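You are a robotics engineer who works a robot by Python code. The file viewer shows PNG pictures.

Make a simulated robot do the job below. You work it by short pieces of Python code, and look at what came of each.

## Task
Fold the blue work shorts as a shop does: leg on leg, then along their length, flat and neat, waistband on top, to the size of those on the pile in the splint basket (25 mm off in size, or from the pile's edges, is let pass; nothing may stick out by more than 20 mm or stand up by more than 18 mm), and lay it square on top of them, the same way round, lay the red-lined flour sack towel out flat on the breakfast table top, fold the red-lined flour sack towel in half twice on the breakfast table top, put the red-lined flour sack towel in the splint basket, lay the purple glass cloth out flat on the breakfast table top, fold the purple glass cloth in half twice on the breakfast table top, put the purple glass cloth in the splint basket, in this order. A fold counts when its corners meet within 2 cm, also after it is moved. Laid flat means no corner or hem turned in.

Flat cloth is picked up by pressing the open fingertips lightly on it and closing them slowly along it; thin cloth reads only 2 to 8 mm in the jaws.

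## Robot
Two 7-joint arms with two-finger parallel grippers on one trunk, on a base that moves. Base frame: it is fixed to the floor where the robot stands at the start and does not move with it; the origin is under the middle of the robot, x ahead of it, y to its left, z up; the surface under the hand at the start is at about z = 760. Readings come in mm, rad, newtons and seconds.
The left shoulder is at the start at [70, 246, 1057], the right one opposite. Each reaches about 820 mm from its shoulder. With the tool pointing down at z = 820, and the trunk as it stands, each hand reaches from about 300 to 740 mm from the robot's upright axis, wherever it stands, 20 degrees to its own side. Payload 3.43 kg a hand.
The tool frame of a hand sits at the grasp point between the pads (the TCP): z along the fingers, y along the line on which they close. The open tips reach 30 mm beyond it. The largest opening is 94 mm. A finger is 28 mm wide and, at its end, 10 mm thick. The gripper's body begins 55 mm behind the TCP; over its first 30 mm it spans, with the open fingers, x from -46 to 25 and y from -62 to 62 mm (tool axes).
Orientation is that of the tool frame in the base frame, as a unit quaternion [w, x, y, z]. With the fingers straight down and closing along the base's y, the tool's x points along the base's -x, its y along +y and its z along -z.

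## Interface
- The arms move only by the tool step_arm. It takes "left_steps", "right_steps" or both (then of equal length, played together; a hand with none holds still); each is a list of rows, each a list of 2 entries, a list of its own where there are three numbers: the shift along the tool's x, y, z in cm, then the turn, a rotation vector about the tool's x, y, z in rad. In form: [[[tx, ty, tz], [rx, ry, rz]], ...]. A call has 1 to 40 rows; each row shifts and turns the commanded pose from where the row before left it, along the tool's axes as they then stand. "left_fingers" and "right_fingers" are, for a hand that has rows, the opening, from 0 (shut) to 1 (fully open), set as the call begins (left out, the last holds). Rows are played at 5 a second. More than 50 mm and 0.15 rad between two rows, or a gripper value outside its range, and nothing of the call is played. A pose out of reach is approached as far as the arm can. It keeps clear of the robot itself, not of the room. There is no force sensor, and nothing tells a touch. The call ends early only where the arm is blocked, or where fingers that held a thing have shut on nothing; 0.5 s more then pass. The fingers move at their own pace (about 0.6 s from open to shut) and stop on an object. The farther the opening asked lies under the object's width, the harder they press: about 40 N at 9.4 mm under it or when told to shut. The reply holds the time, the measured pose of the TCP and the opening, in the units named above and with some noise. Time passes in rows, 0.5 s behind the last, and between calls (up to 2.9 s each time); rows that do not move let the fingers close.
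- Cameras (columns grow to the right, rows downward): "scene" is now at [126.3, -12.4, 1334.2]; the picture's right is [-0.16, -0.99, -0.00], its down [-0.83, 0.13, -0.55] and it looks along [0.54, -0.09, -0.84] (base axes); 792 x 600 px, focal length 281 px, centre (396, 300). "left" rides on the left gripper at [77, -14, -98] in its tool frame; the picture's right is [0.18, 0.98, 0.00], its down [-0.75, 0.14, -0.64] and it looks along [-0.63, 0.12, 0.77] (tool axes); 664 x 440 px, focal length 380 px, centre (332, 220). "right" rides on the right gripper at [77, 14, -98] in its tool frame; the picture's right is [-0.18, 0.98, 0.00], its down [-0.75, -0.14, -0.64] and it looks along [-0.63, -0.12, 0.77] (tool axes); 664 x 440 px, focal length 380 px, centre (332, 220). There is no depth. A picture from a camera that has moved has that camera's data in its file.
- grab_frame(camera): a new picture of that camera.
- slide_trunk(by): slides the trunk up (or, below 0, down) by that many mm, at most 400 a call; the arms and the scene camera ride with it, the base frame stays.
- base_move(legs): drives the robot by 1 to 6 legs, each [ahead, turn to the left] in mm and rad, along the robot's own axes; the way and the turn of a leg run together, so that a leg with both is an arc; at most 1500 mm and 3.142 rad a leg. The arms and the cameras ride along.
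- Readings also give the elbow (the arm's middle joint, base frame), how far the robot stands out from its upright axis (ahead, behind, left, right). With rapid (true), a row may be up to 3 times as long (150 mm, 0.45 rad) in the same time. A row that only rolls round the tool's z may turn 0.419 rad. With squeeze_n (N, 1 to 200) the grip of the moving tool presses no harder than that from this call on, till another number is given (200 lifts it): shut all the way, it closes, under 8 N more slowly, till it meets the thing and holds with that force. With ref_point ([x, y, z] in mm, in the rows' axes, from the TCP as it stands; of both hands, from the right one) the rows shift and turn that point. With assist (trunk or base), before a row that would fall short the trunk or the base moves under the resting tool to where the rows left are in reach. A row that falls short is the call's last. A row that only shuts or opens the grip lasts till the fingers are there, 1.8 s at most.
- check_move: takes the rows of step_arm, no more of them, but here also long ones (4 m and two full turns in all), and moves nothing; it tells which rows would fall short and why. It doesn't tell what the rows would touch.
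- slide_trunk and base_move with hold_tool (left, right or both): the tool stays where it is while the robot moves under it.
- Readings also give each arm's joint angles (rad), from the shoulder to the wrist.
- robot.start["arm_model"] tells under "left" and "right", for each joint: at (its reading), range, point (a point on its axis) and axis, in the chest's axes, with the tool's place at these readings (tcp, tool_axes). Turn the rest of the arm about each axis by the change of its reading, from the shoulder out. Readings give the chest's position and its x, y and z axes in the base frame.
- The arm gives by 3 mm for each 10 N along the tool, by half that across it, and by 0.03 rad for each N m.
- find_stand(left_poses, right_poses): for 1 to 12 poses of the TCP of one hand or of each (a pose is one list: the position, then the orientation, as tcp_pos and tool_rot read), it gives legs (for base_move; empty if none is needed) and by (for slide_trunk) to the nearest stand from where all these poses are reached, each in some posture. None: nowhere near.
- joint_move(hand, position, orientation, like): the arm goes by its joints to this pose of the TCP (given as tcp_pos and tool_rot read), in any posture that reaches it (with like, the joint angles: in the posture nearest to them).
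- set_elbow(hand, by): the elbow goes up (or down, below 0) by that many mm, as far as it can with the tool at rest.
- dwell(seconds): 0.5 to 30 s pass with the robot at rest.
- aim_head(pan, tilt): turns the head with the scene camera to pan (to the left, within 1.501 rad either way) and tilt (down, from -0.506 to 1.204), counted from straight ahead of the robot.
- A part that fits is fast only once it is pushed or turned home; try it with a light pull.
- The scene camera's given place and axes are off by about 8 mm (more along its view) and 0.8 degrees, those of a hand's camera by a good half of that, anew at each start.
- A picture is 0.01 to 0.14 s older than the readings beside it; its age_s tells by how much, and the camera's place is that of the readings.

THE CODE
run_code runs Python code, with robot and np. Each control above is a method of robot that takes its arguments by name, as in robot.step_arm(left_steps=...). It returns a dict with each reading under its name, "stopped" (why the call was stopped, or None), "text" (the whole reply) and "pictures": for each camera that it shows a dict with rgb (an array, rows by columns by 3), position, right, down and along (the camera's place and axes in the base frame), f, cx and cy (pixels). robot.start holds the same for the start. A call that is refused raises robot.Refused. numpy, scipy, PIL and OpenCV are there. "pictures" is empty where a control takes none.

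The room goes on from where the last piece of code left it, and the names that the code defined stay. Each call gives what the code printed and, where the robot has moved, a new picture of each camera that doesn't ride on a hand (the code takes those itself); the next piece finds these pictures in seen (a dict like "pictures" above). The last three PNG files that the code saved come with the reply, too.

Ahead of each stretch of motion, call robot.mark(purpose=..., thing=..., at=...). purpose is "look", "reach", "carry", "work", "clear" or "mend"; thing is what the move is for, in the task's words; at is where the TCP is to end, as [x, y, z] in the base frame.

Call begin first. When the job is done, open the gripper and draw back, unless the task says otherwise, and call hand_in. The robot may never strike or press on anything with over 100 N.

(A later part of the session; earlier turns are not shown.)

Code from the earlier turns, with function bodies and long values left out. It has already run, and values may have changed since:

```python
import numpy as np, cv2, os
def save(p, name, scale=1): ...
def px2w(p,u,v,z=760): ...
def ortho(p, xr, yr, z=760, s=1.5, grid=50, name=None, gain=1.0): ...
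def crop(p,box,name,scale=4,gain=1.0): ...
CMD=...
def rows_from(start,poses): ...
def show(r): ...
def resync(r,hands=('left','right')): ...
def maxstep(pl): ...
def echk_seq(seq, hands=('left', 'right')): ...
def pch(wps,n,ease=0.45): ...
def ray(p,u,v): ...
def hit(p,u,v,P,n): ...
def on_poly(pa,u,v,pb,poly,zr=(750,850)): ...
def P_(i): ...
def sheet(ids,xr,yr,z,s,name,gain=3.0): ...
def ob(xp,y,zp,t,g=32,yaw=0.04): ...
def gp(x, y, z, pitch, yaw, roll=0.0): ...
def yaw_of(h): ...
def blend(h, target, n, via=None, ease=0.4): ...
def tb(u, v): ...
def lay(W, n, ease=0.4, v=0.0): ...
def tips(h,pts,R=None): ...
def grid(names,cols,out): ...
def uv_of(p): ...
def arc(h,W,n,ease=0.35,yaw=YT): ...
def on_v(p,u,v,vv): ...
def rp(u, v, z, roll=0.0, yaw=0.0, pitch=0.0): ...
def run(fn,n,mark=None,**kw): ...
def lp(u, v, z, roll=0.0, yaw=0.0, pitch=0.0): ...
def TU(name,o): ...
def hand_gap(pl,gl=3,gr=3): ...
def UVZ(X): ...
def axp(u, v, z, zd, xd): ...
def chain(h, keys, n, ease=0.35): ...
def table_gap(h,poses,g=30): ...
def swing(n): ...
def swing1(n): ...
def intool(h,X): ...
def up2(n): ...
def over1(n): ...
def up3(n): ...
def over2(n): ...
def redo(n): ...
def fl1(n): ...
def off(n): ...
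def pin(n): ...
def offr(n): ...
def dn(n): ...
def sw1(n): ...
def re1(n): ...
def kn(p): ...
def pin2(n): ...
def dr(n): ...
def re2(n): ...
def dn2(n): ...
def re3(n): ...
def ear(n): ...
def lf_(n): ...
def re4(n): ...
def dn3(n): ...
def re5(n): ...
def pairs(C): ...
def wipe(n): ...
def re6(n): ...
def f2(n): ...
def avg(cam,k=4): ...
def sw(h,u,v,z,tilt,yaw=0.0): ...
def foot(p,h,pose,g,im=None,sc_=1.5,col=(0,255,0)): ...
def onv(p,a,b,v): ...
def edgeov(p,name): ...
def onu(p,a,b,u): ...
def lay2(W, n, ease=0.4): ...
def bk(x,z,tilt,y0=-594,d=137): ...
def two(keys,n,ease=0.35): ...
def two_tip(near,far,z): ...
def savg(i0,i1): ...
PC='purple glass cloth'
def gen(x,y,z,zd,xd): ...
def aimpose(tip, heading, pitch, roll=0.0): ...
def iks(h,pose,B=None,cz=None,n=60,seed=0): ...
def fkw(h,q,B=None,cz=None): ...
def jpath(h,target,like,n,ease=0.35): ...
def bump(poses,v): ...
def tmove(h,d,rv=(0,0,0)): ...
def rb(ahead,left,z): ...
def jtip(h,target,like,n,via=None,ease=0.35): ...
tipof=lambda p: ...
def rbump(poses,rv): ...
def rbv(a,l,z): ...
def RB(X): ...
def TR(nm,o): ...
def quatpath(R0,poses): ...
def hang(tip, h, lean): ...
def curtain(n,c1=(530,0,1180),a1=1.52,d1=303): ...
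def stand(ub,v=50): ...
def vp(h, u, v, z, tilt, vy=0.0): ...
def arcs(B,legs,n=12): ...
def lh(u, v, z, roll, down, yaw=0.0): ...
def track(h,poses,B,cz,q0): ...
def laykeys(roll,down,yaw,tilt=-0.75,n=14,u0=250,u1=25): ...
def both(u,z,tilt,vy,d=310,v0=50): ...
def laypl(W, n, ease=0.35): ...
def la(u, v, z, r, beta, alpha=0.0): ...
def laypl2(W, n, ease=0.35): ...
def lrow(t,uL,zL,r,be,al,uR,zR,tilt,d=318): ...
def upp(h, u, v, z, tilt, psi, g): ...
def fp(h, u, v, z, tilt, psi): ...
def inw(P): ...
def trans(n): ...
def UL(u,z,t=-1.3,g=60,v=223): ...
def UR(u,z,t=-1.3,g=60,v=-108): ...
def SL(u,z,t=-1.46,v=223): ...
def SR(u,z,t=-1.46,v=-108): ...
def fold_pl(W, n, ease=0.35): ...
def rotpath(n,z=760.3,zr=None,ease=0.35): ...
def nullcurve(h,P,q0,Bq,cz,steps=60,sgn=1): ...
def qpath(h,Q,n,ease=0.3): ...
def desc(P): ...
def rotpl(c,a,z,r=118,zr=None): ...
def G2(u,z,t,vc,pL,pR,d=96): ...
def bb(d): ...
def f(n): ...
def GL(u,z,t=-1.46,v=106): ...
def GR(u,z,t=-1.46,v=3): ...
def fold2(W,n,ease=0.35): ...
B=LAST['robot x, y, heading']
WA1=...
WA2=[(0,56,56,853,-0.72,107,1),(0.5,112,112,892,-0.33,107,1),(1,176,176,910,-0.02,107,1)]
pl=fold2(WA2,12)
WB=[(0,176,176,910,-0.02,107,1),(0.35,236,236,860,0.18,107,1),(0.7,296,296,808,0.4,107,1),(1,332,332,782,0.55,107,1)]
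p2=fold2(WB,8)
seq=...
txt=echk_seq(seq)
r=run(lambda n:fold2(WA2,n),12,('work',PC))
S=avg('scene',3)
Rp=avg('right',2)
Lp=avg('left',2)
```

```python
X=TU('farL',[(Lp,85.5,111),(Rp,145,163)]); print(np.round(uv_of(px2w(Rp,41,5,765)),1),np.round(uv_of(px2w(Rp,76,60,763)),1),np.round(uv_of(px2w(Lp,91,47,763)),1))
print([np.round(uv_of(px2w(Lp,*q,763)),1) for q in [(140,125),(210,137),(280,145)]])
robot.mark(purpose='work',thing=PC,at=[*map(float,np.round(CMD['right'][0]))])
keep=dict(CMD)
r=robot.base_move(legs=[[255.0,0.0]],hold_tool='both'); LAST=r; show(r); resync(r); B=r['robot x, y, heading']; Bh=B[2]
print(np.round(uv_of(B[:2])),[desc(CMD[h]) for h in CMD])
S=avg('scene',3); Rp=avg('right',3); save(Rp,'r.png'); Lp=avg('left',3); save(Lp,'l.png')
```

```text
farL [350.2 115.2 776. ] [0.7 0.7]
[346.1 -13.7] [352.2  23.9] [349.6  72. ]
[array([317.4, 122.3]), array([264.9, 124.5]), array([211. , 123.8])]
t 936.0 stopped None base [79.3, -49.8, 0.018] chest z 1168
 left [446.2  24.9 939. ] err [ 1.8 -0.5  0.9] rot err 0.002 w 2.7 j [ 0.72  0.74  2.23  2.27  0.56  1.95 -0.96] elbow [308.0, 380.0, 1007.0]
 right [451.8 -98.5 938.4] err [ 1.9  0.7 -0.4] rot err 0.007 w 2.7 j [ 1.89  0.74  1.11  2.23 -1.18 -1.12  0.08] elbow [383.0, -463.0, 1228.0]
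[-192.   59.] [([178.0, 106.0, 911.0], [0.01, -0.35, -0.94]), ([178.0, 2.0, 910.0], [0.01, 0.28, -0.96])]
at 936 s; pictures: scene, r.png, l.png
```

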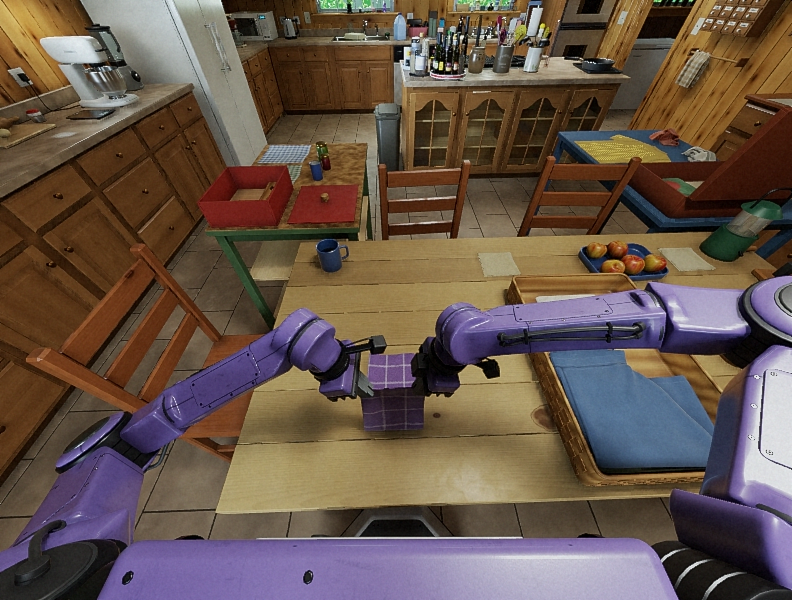

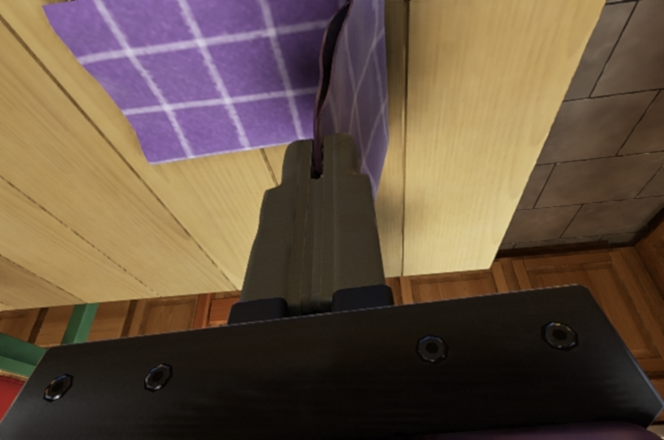

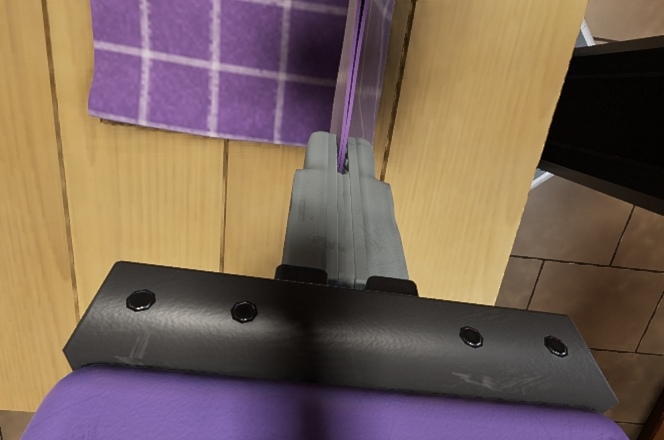

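```python
def fold2(W,n,ease=0.35):
    # rows: t,uL,uR,zL,zR,tilt,vL,vR
    W=pch(W,n,ease); return {'left':[GL(w[0],w[2],w[4],w[5]) for w in W],'right':[GR(w[1],w[3],w[4],w[6]) for w in W]}
WB=[(0,178,178,911,910,-0.02,106,1.7),(0.48,240,240,854,853,0.2,106.5,2),(1,305,305,800,797,0.45,107,2.3)]
r=run(lambda n:fold2(WB,n),14,('work',PC))
S=avg('scene',4); ortho(S,(380,680),(-160,100),z=764,s=3,name='o.png',gain=1.3); Rp=avg('right',3); save(Rp,'r.png'); Lp=avg('left',3); save(Lp,'l.png')
```

```text
14 rows {'left': (15.4, 0.04), 'right': (15.6, 0.04)}
t 939.5 stopped None base [79.2, -49.8, 0.018] chest z 1169
 left [586.3  30.9 825.1] err [ 0.3 -0.9 -0.1] rot err 0.004 w 2.7 j [ 0.94  0.36  2.06  1.15  0.85  2.   -1.5 ] elbow [379.0, 281.0, 1015.0]
 right [592.6 -91.9 822.7] err [ 0.7 -0.4 -0.2] rot err 0.004 w 2.7 j [ 1.44  0.27  1.19  1.05 -0.48 -1.58 -0.5 ] elbow [438.0, -339.0, 1121.0]
at 939 s; pictures: scene, o.png, r.png, l.png
```

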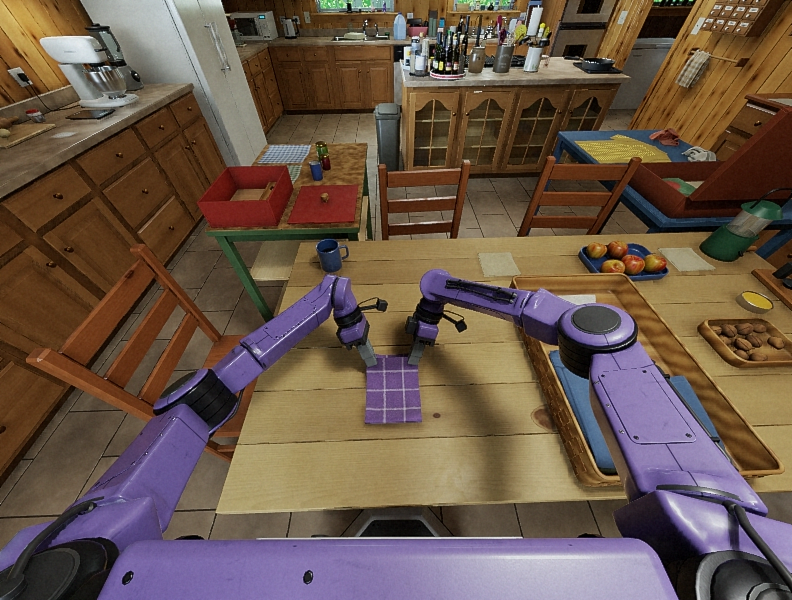

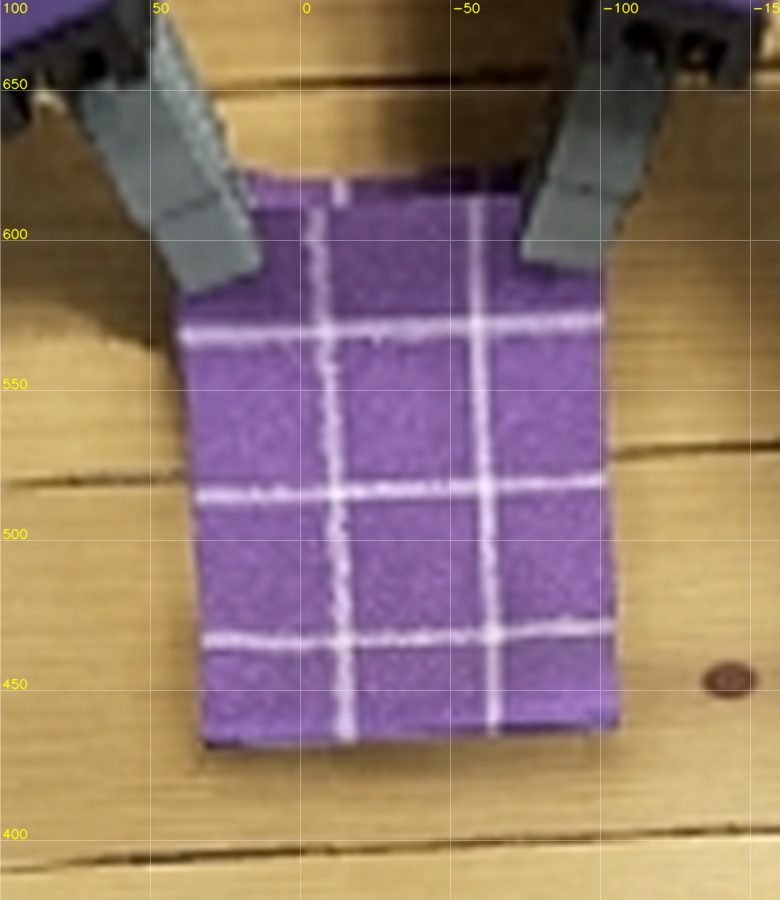

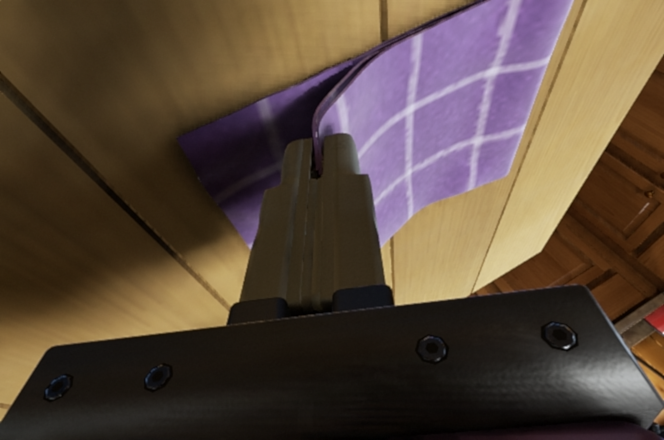

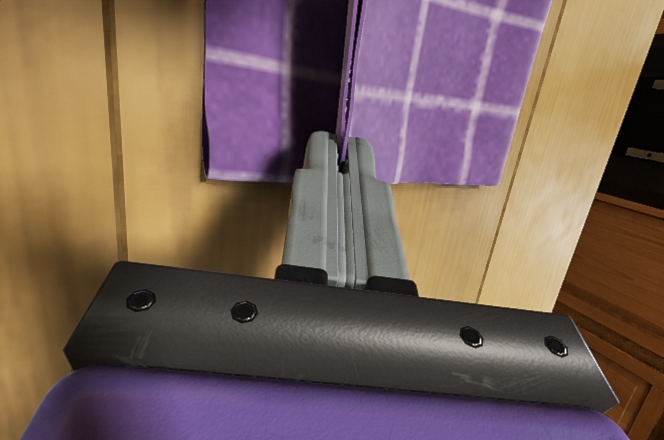

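```python
print([np.round(uv_of(px2w(Rp,179,139,z)),1) for z in (763,767)],[np.round(uv_of(px2w(Lp,208,180,z)),1) for z in (772,776)],np.round(uv_of(px2w(Lp,206,55,763)),1))
print('stripe on the lower half',np.round(uv_of(px2w(Rp,262,101,763)),1),'upper side edge',np.round(uv_of(px2w(Rp,420,30,768)),1))
crop(Rp,(160,0,480,200),'r.png',3,2.2)
```

```text
[array([349.3, -12.4]), array([348.9, -15.3])] [array([349.9, 119.7]), array([350.7, 118.6])] [349.9  70.9]
stripe on the lower half [314.5 -12.4] upper side edge [243.8 -15.4]
at 939 s; pictures: r.png
```

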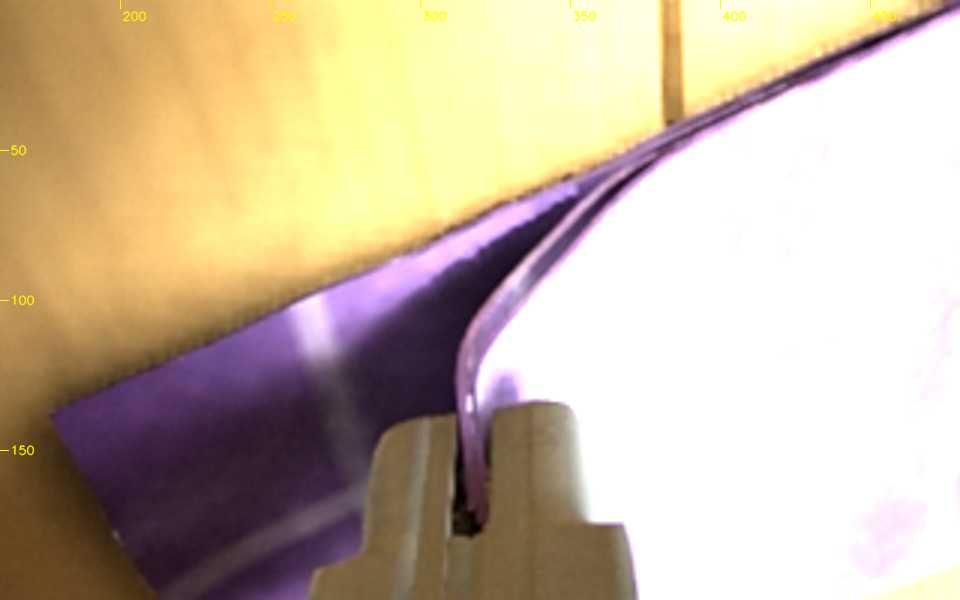

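```python
WC=[(0,305,305,800,797,0.45,107,2.3),(1,331,331,786,781,0.56,106.8,2.8)]
r=run(lambda n:fold2(WC,n),6,('work',PC))
S=avg('scene',4); ortho(S,(380,680),(-160,100),z=767,s=3,name='o.png',gain=1.3); Rp=avg('right',3); crop(Rp,(160,0,560,240),'r.png',3,1.5); Lp=avg('left',3); save(Lp,'l.png')
```

```text
6 rows {'left': (6.4, 0.022), 'right': (6.6, 0.022)}
t 941.2 stopped None base [79.2, -49.8, 0.018] chest z 1169
 left [614.5  32.3 809.7] err [-0.2 -0.6  0. ] rot err 0.002 w 2.7 j [ 1.06  0.17  1.99  0.7   0.89  2.08 -1.72] elbow [404.0, 226.0, 1038.0]
 right [621.  -90.1 805.9] err [ 0.4 -0.4  0.5] rot err 0.006 w 2.7 j [ 1.3  -0.01  1.23  0.44 -0.26 -1.93 -0.56] elbow [430.0, -256.0, 1082.0]
at 941 s; pictures: scene, o.png, r.png, l.png
```

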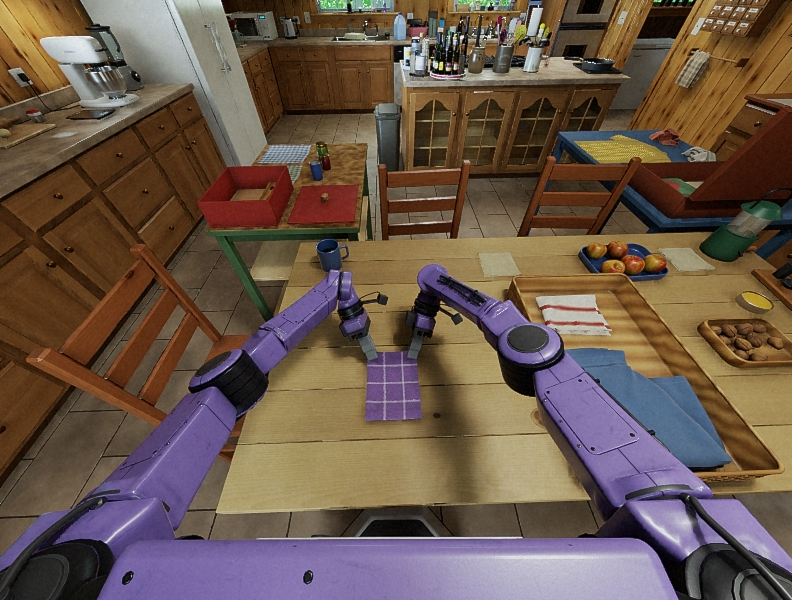

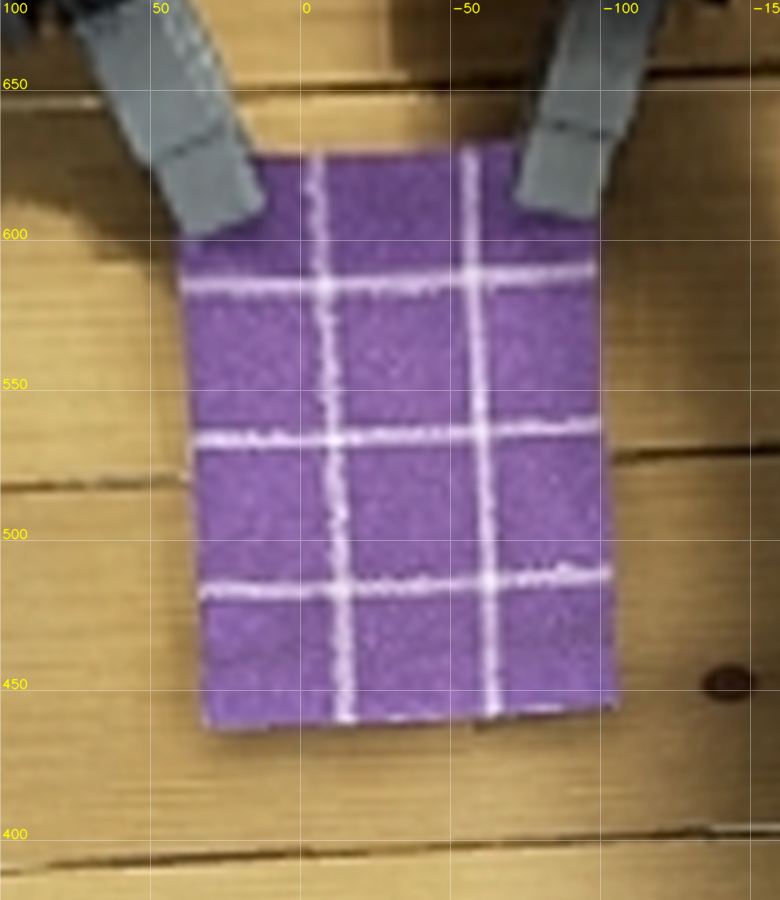

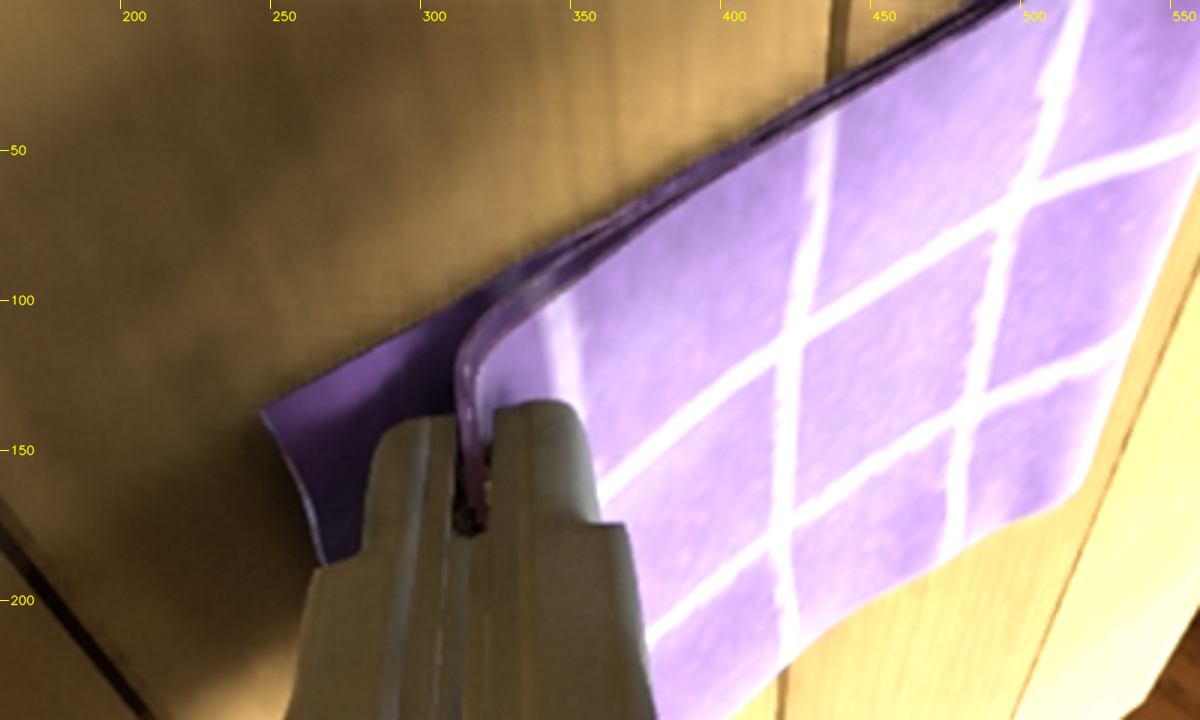

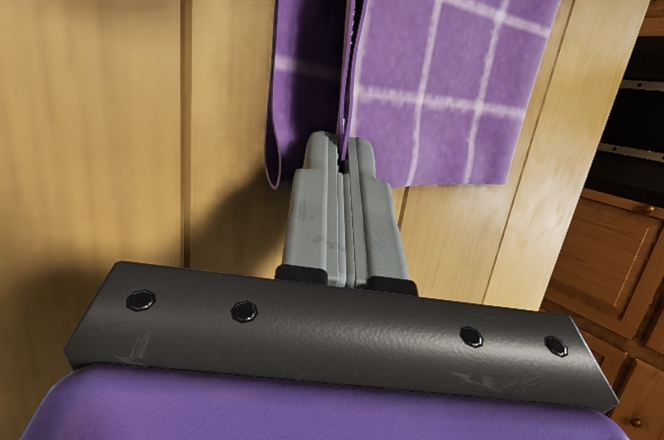

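```python
print('far corner',np.round(uv_of(px2w(Rp,247,137,763)),1),'left',np.round(uv_of(px2w(Lp,274,188,770)),1))
print('upper stripe 2',[np.round(uv_of(px2w(Rp,435,37,z)),1) for z in (765,768)],'stripe 1',np.round(onv(Rp,345,98,-14),1))
print('left cam stripe 2',np.round(uv_of(px2w(Lp,426,101,767)),1),'stripe 3',np.round(uv_of(px2w(Lp,478,106,769)),1))
```

```text
far corner [350.6 -13.8] left [349.6 119.5]
upper stripe 2 [array([262.8, -12.3]), array([265.9, -15. ])] stripe 1 [312.8 -14.  771.3]
left cam stripe 2 [263.9  76.6] stripe 3 [221.2  75.3]
at 941 s; pictures: none, as the robot has not moved
```

```python
def f(n):
    p=fold2([(0,331,331,786,781,0.56,106.8,2.8),(0.45,343,343,801,797,0.5,112,-2),(1,352,352,832,830,0.3,122,-11)],n-2)
    return {h:[CMD[h]]*2+p[h] for h in p}
r=run(f,9,('clear',PC),lf=0.2,rf=0.2)
S=avg('scene',4); ortho(S,(380,680),(-160,100),z=767,s=3,name='o.png',gain=1.3); Rp=avg('right',3); save(Rp,'r.png'); Lp=avg('left',3); save(Lp,'l.png')
```

```text
9 rows {'left': (10.0, 0.06), 'right': (10.5, 0.06)}
t 943.8 stopped None base [79.2, -49.8, 0.018] chest z 1168
 left [628.6  48.5 858.7] err [ 0.2 -0.3 -0.1] rot err 0.005 w 18.7 j [ 1.01  0.38  2.1   1.14  0.8   1.97 -1.54] elbow [389.0, 287.0, 1033.0]
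 right [ 635.7 -103.1  857.3] err [ 0.3 -0.3 -0.2] rot err 0.003 w 18.7 j [ 1.52  0.3   1.2   1.04 -0.54 -1.53 -0.55] elbow [440.0, -345.0, 1144.0]
at 944 s; pictures: scene, o.png, r.png, l.png
```

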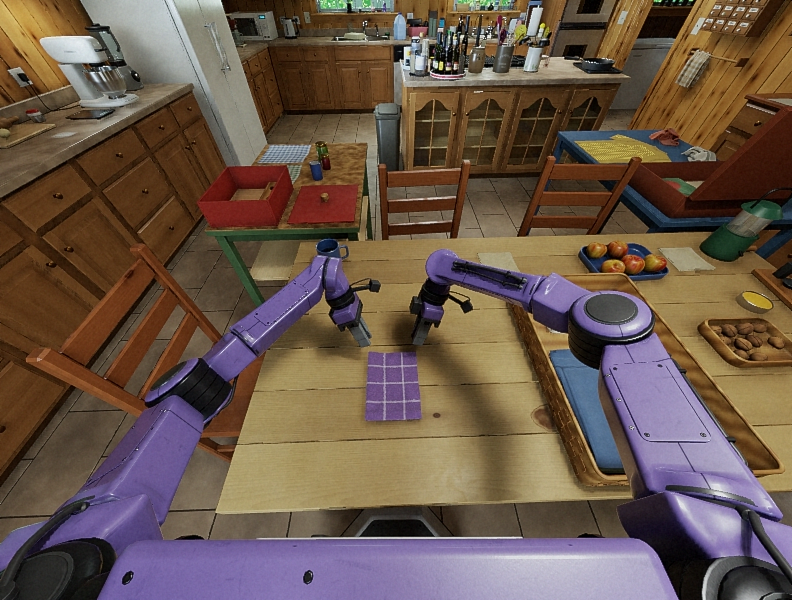

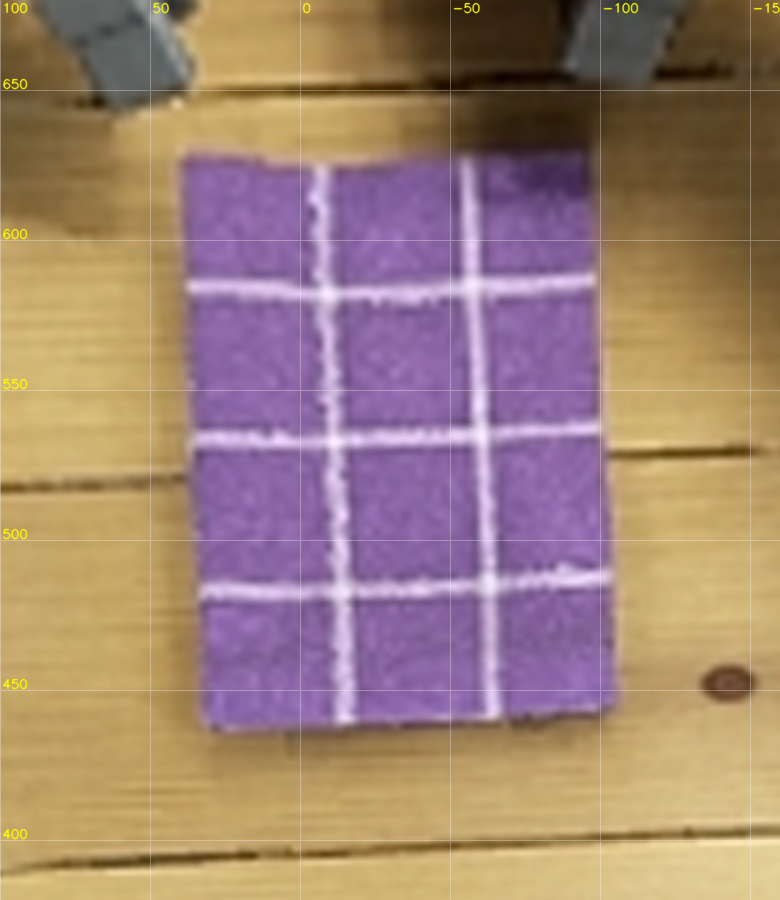

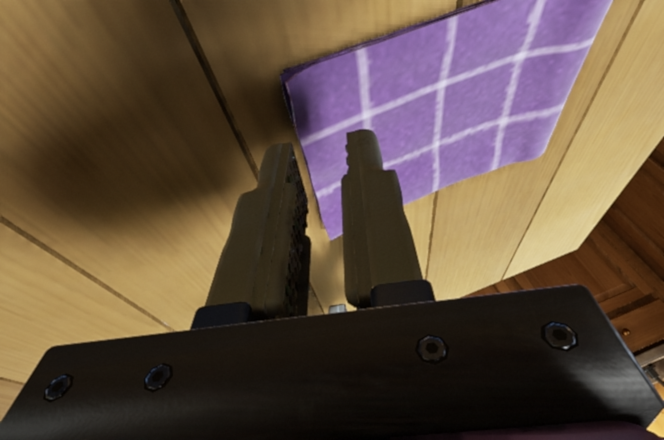

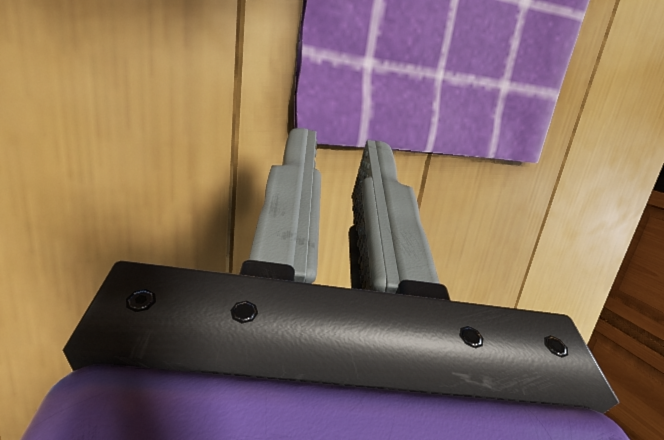

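```python
Rp=avg('right',8); crop(Rp,(260,30,380,150),'r.png',8,2.2); Lp=avg('left',5); crop(Lp,(270,0,370,150),'l.png',6,1.8); S=avg('scene',6); crop(S,(355,340,435,430),'c.png',10,1.3)
```

```text
at 944 s; pictures: r.png, l.png, c.png
```

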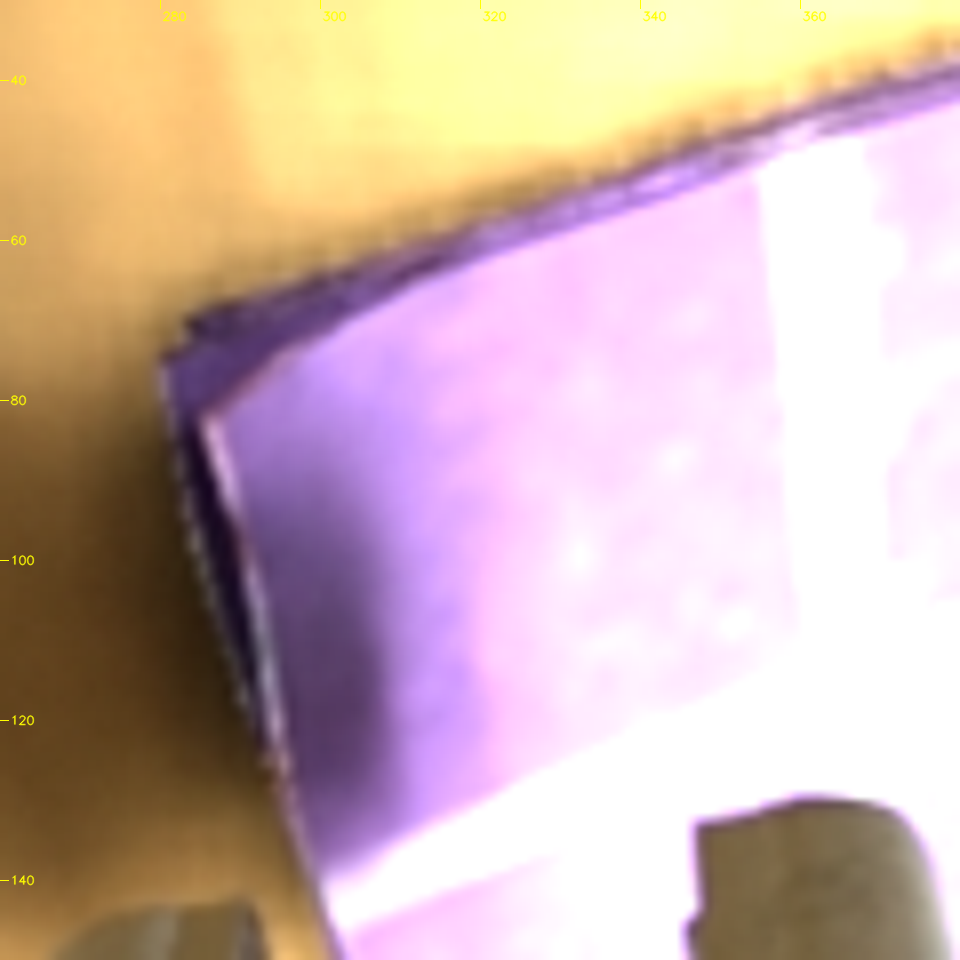

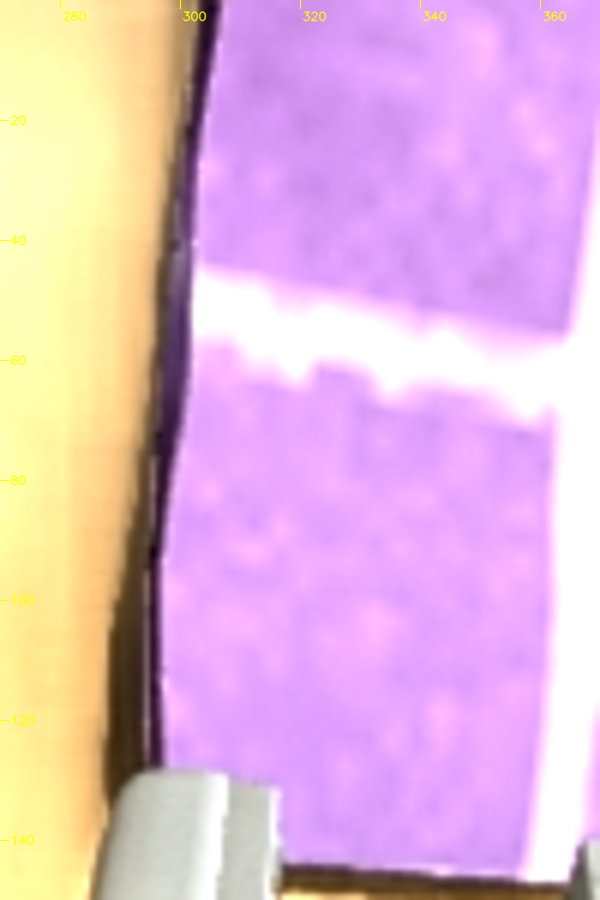

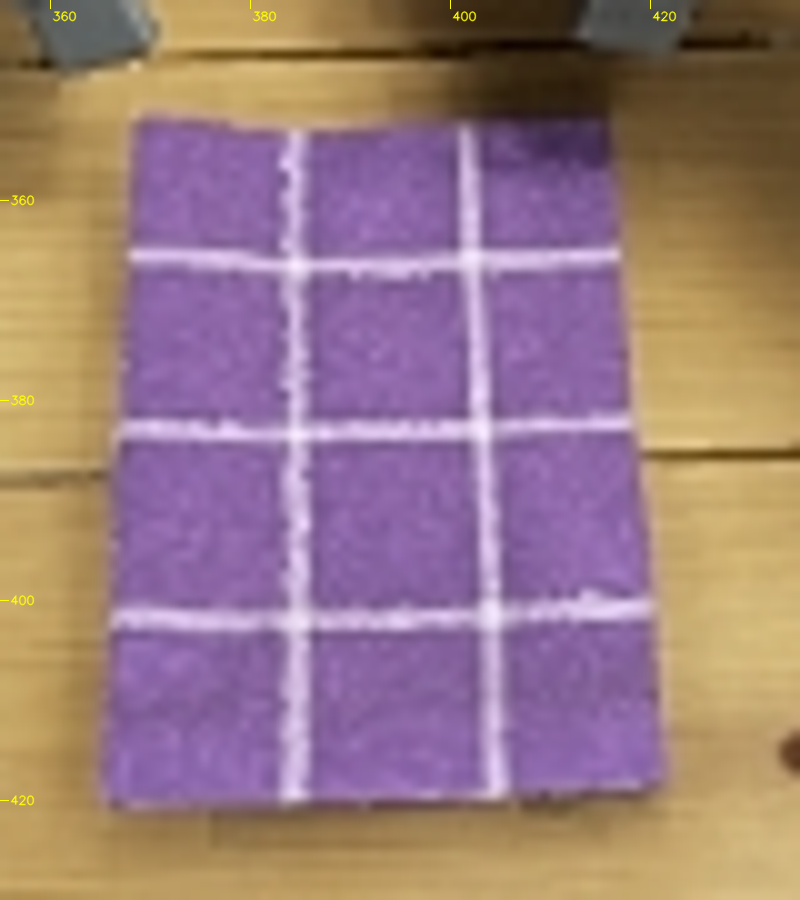

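```python
X=TU('top corner',[(Rp,285.5,82.5),(S,415.8,352.2)]); print('low',np.round(uv_of(px2w(Rp,283.5,70,763)),1),np.round(uv_of(px2w(Rp,280.5,74.5,766)),1))
X=TU('far-left',[(Rp,330,240),(S,368.5,351.8)]); X=TU('near-left',[(Rp,543,155),(Lp,539,161),(S,365.3,420.6)])
print('near-right',[np.round(uv_of(px2w(S,421.6,418.5,z)),1) for z in (768,774)])
```

```text
top corner [352.2 -12.2 770.7] [0.1 0.1]
low [350.7 -13.6] [352.9 -13.9]
far-left [354.  122.3 776.1] [0.4 0.4]
near-left [169.1 123.6 770.5] [2.6 1.8 1.8]
near-right [array([169.1, -13.2]), array([167.1, -12.6])]
at 944 s; pictures: none, as the robot has not moved
```

```python
B=LAST['robot x, y, heading']; Bs=bb(-135)
pc0=np.array([260.,55]); pc1=np.array([46.5,55])
def prot(n,z=763,ease=0.35):
    s=np.linspace(0,1,n+1)[1:]; s=(1-ease)*s+ease*(0.5-0.5*np.cos(np.pi*s))
    return [sw('right',*(pc0+(pc1-pc0)*t),z,0,-np.pi/2*min(1,t/0.85)) for t in s]
PL3,PR3=0.2,0.14
LW=inw(fp('left',75,250,860,-0.9,PL3))
now={h:(CMD[h][0]+np.array([-135*np.cos(B[2]),-135*np.sin(B[2]),0]),CMD[h][1]) for h in CMD}
seq=[({'left':LW,'right':sw('right',*pc0,790,0,0)},Bs,1168)]+[({'left':LW,'right':p},Bs,1168) for p in prot(5)]
print(hand_gap({'left':[LW]*5,'right':prot(5)},56,84))
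Bt=bb(-250)
seq+=[({'left':LW,'right':sw('right',46,55,820,0,-1.5)},Bs,1168),(G2(75,840,-1.1,55,PL3,PR3,175),Bs,1168),(G2(-40,762,-1.46,55,PL3,PR3,152),Bt,1168),(G2(-6,762,-1.46,55,PL3,PR3,152),Bt,1168),(G2(10,800,-1.15,55,PL3,PR3,152),Bt,1168),(G2(55,860,-0.72,55,PL3,PR3,152),Bt,1168)]
print(echk_seq(seq)); g=G2(-6,762,-1.46,55,PL3,PR3,152); print(hand_gap({h:[g[h]] for h in g},4,4))
```

```text
[146. 125. 117.  87.  84.]
left hand would fall short: row 1, 2, 3, 4, 5, 6, 7, 8 (row 1: joint 4 at its end (1 is at the shoulder); short by 27.0 mm and 0.157 rad; another posture of the arm reaches the last pose; with assist the robot looks for a place from which the rows are in reach)
[46.]
at 944 s; pictures: scene
```

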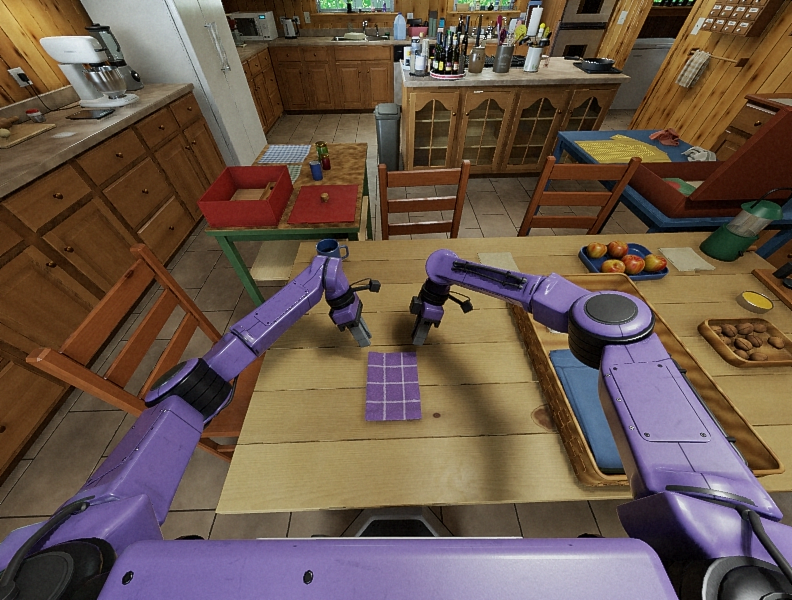

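```python
LW=inw(fp('left',125,232,835,-0.7,PL3))
seq=[({'left':LW,'right':sw('right',*pc0,790,0,0)},Bs,1168)]+[({'left':LW,'right':p},Bs,1168) for p in prot(5)]
seq+=[({'left':LW,'right':sw('right',46,55,820,0,-1.5)},Bs,1168),(G2(75,840,-1.1,55,PL3,PR3,175),Bs,1168)]
txt=echk_seq(seq); print(txt,hand_gap({'left':[LW]*12,'right':prot(12)},56,84))
if 'every row' in txt:
    robot.mark(purpose='reach',thing=PC,at=[*map(float,np.round(CMD['right'][0]-[135,2,0]))])
    r=robot.base_move(legs=[[-135.0,0.0]]); LAST=r; resync(r); show(r); B=r['robot x, y, heading']; Bh=B[2]
    print(np.round(uv_of(B[:2])),[desc(CMD[h]) for h in CMD])
    S=avg('scene',4); Rp=avg('right',3); save(Rp,'r.png'); Lp=avg('left',3); save(Lp,'l.png')
```

```text
every row is in reach [117. 108.  99.  92.  87.  85.  77.  66.  57.  50.  47.  47.]
t 945.3 stopped None base [-51.7, -49.3, 0.016] chest z 1168
 left [497.4  43.4 857.2] err [0. 0. 0.] rot err 0.000 w 18.7 j [ 1.01  0.37  2.1   1.14  0.8   1.97 -1.54] elbow [257.0, 283.0, 1033.0]
 right [ 503.7 -108.5  855.9] err [0. 0. 0.] rot err 0.000 w 18.7 j [ 1.52  0.3   1.2   1.04 -0.54 -1.53 -0.55] elbow [305.0, -349.0, 1144.0]
[-323.   65.] [([221.0, 123.0, 830.0], [-0.29, -0.35, -0.89]), ([220.0, -11.0, 828.0], [-0.29, 0.28, -0.92])]
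at 945 s; pictures: scene, r.png, l.png
```

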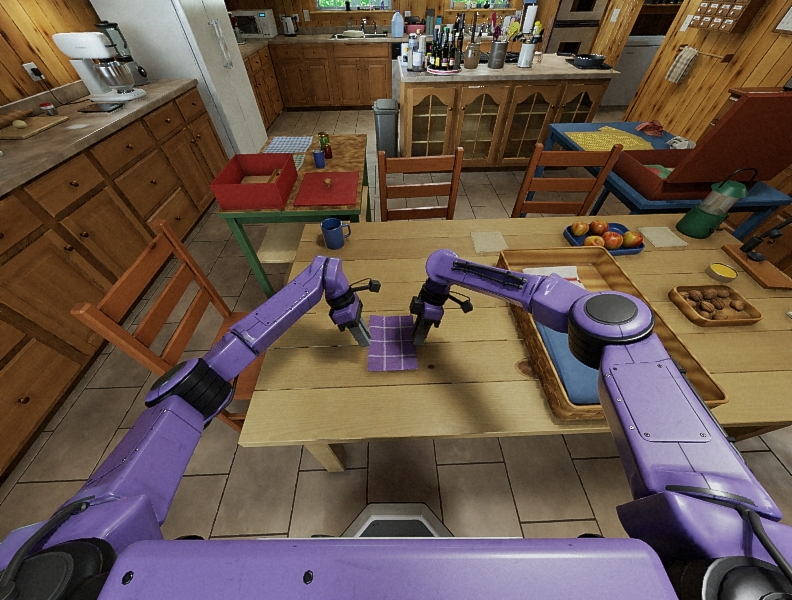

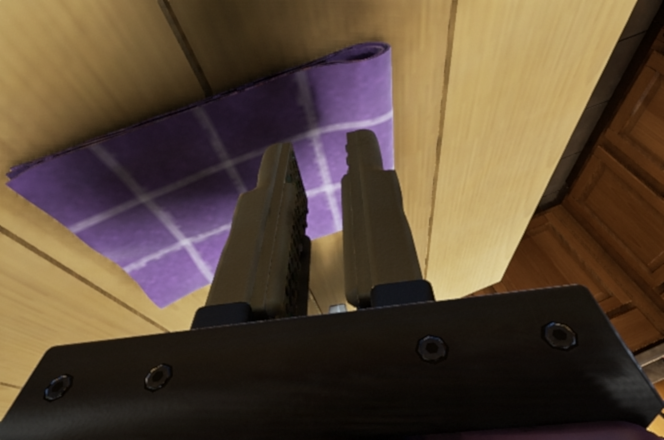

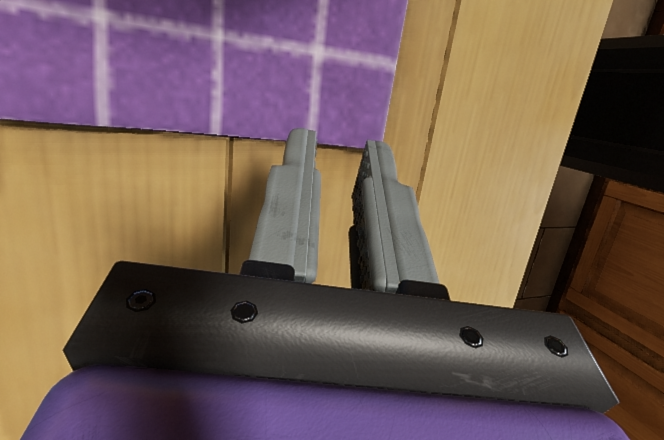

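```python
def f(n): return {'left':blend('left',LW,n),'right':chain('right',[(0.62,sw('right',258,50,800,0.03,0)),(0.84,sw('right',*pc0,775,0,0)),(1,sw('right',*pc0,762.6,0,0))],n)}
pl=f(14); print(hand_gap(pl,19,84),[table_gap('right',[p],84) for p in pl['right']])
r=run(f,14,('reach',PC),rf=84/94)
Rp=avg('right',3); save(Rp,'r.png')
```

```text
[ 62.  56.  50.  44.  38.  35.  43.  58.  77.  97. 109. 117. 125. 132.] [51.0, 51.6, 51.6, 50.7, 49.0, 46.5, 43.4, 39.9, 34.4, 25.1, 16.6, 10.7, 6.0, 2.6]
14 rows {'left': (14.2, 0.089), 'right': (11.1, 0.053)}
t 948.7 stopped None base [-51.9, -49.3, 0.016] chest z 1168
 left [367.6 143.1 858.6] err [-1.8  0.6  1.1] rot err 0.006 w 18.7 j [ 0.42  1.2   2.11  2.39 -0.03  1.19 -0.63] elbow [76.0, 459.0, 1058.0]
 right [529.6 -33.1 794. ] err [-1.9  0.1  1.4] rot err 0.005 w 84.7 j [ 1.48 -0.1   0.98  0.77 -0.84 -1.3  -0.43] elbow [302.0, -238.0, 1124.0]
at 949 s; pictures: scene, r.png
```

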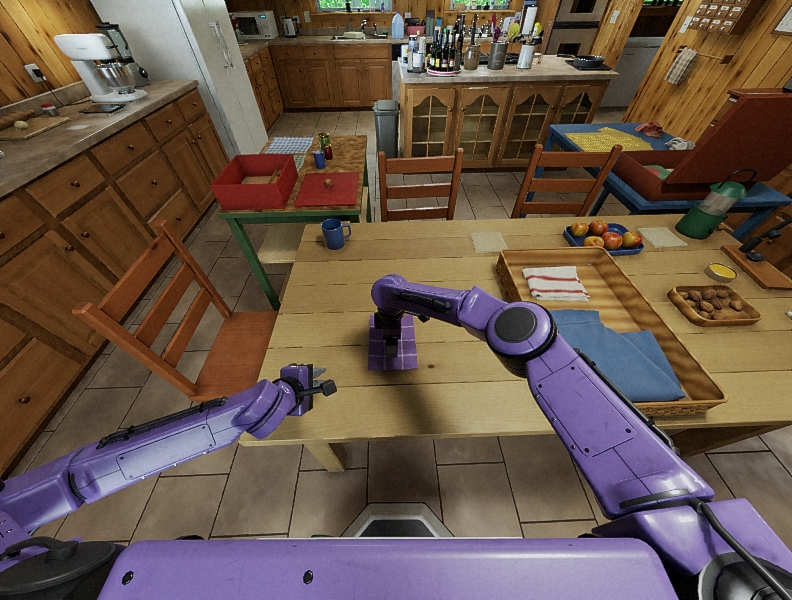

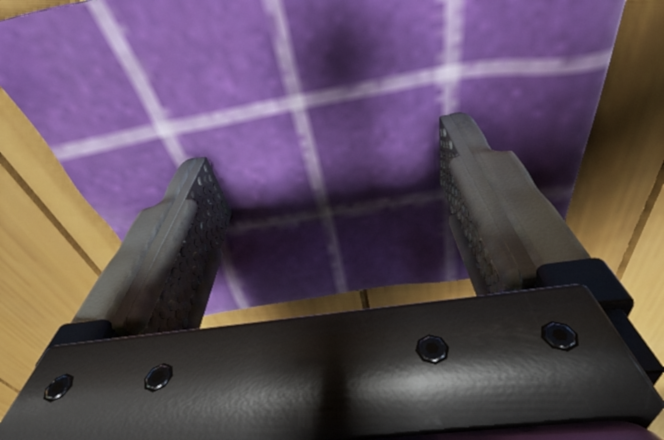

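```python
pc1=np.array([49.,55])
def f(n): return {'right':[sw('right',*pc0,761.2,0,0)]*2+prot(n-2,z=761.2)}
r=run(f,26,('work',PC))
S=avg('scene',4); ortho(S,(210,460),(-190,110),z=764,s=3,name='o.png',gain=1.3); Rp=avg('right',3); save(Rp,'r.png'); Lp=avg('left',3); save(Lp,'l.png')
```

```text
26 rows {'right': (10.5, 0.092)}
t 954.3 stopped None base [-51.9, -49.3, 0.016] chest z 1167
 left [367.4 143.3 858.5] err [-2.   0.8  1. ] rot err 0.004 w 18.7 j [ 0.43  1.21  2.11  2.39 -0.03  1.2  -0.63] elbow [76.0, 460.0, 1058.0]
 right [318.9 -43.5 793.3] err [-1.8 -0.7  2.1] rot err 0.006 w 84.3 j [ 2.02 -0.19  0.61  1.82 -0.96 -0.6   1.64] elbow [283.0, -220.0, 1267.0]
at 954 s; pictures: scene, o.png, r.png, l.png
```

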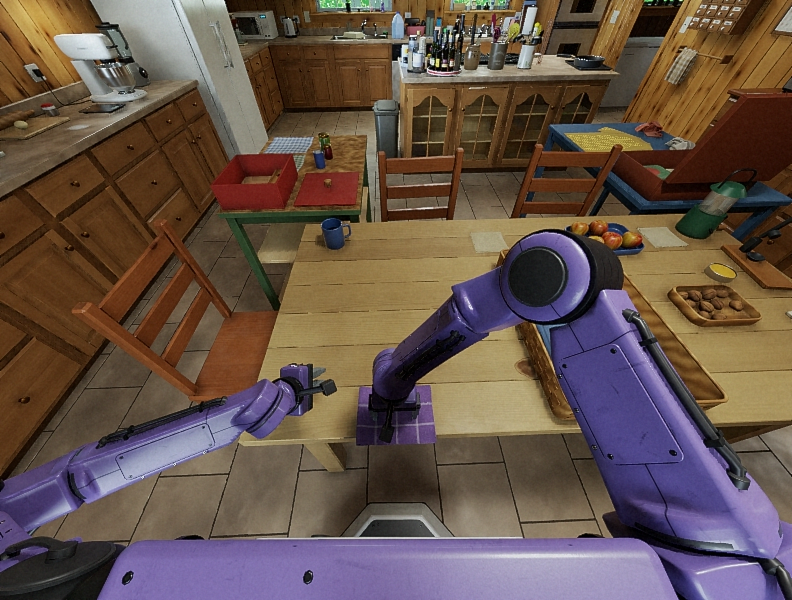

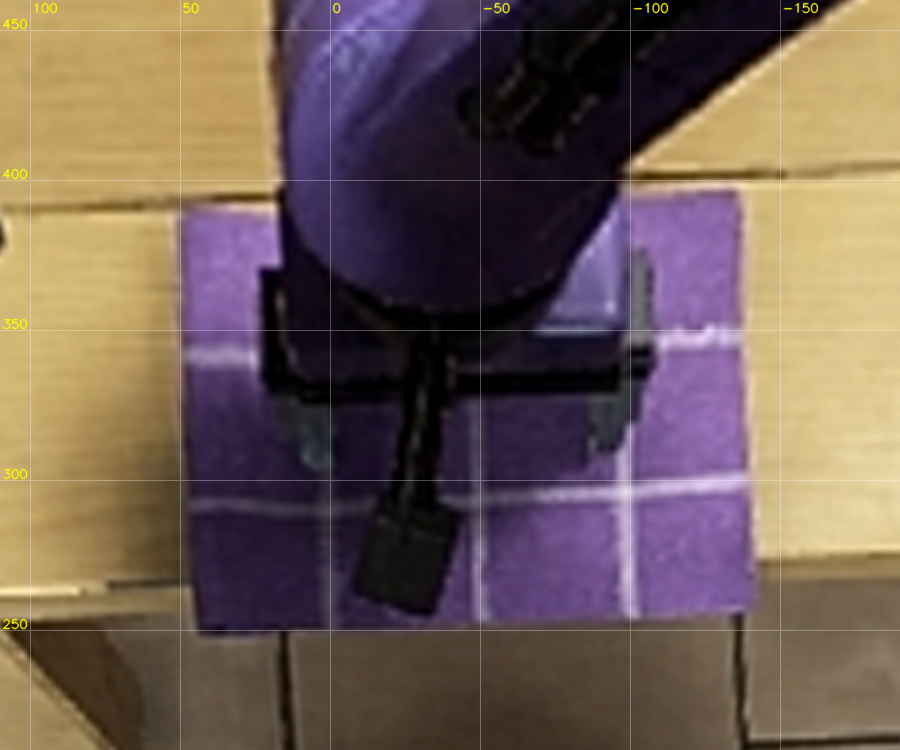

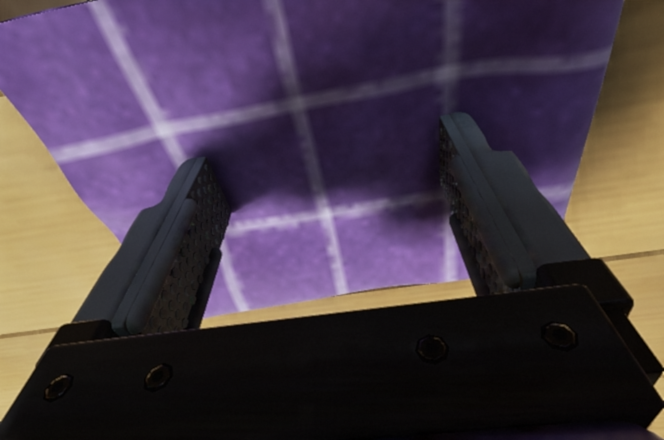

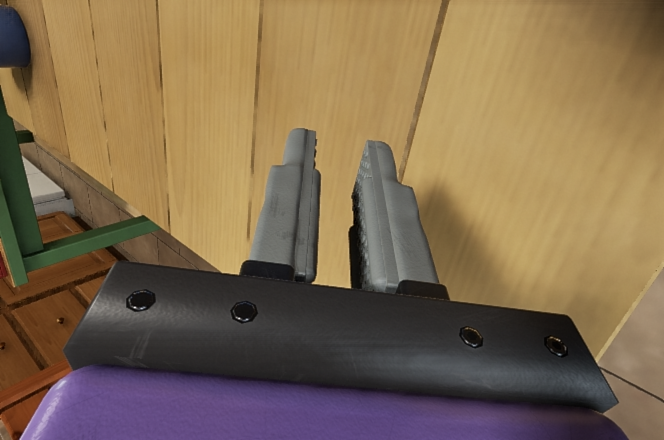

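```python
VC=53
tg=G2(78,836,-1.12,VC,PL3,PR3,180)
def f(n):
    a=[sw('right',47.3,55,761.2,0,-np.pi/2),sw('right',46,55,761.2,0,-np.pi/2),sw('right',46,55,761.4,0,-np.pi/2)]
    keep=CMD['right']; CMD['right']=a[-1]
    b=chain('right',[(0.16,sw('right',46,53,790,0,-1.53)),(0.58,sw('right',64,-18,832,-0.42,-0.6)),(1,tg['right'])],n-3); CMD['right']=keep
    l=chain('left',[(0.45,inw(fp('left',112,215,835,-0.82,PL3))),(1,tg['left'])],n-3)
    return {'left':[CMD['left']]*3+l,'right':a+b}
pl=f(24); print(maxstep(pl),hand_gap(pl,19,84),table_gap('left',pl['left'],56),table_gap('right',pl['right'][7:],84))
t=track('right',pl['right'],B,1168,LAST['right_joint angles'])
for x in t[3::4]+[t[-1]]: print(np.round(x[0],2),round(x[1],1))
print(robot.check_move(**{h+'_steps':rows_from(CMD[h],pl[h]) for h in pl})['text'])
```

```text
{'left': (np.float64(8.3), np.float64(0.031)), 'right': (np.float64(13.3), np.float64(0.138))} [48. 48. 48. 44. 41. 39. 39. 33. 30. 26. 25. 29. 36. 42. 46. 52. 55. 61. 67. 70. 72. 74. 74. 73.] 42.6 30.3
[ 2.03 -0.19  0.61  1.84 -0.96 -0.6   1.63] 0.0
[ 2.1  -0.16  0.66  1.89 -0.95 -0.69  1.56] 0.0
[ 2.23 -0.18  0.67  2.02 -1.12 -0.8   1.37] 0.0
[ 2.36 -0.32  0.62  2.2  -1.58 -0.8   1.48] 0.0
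[ 2.21 -0.38  0.53  2.35 -2.06 -1.34  1.99] 0.0
[ 1.97 -0.38  0.34  2.34 -2.2  -1.88  2.18] 0.0
[ 1.97 -0.38  0.34  2.34 -2.2  -1.88  2.18] 0.0
every row is in reach
at 954 s; pictures: scene
```

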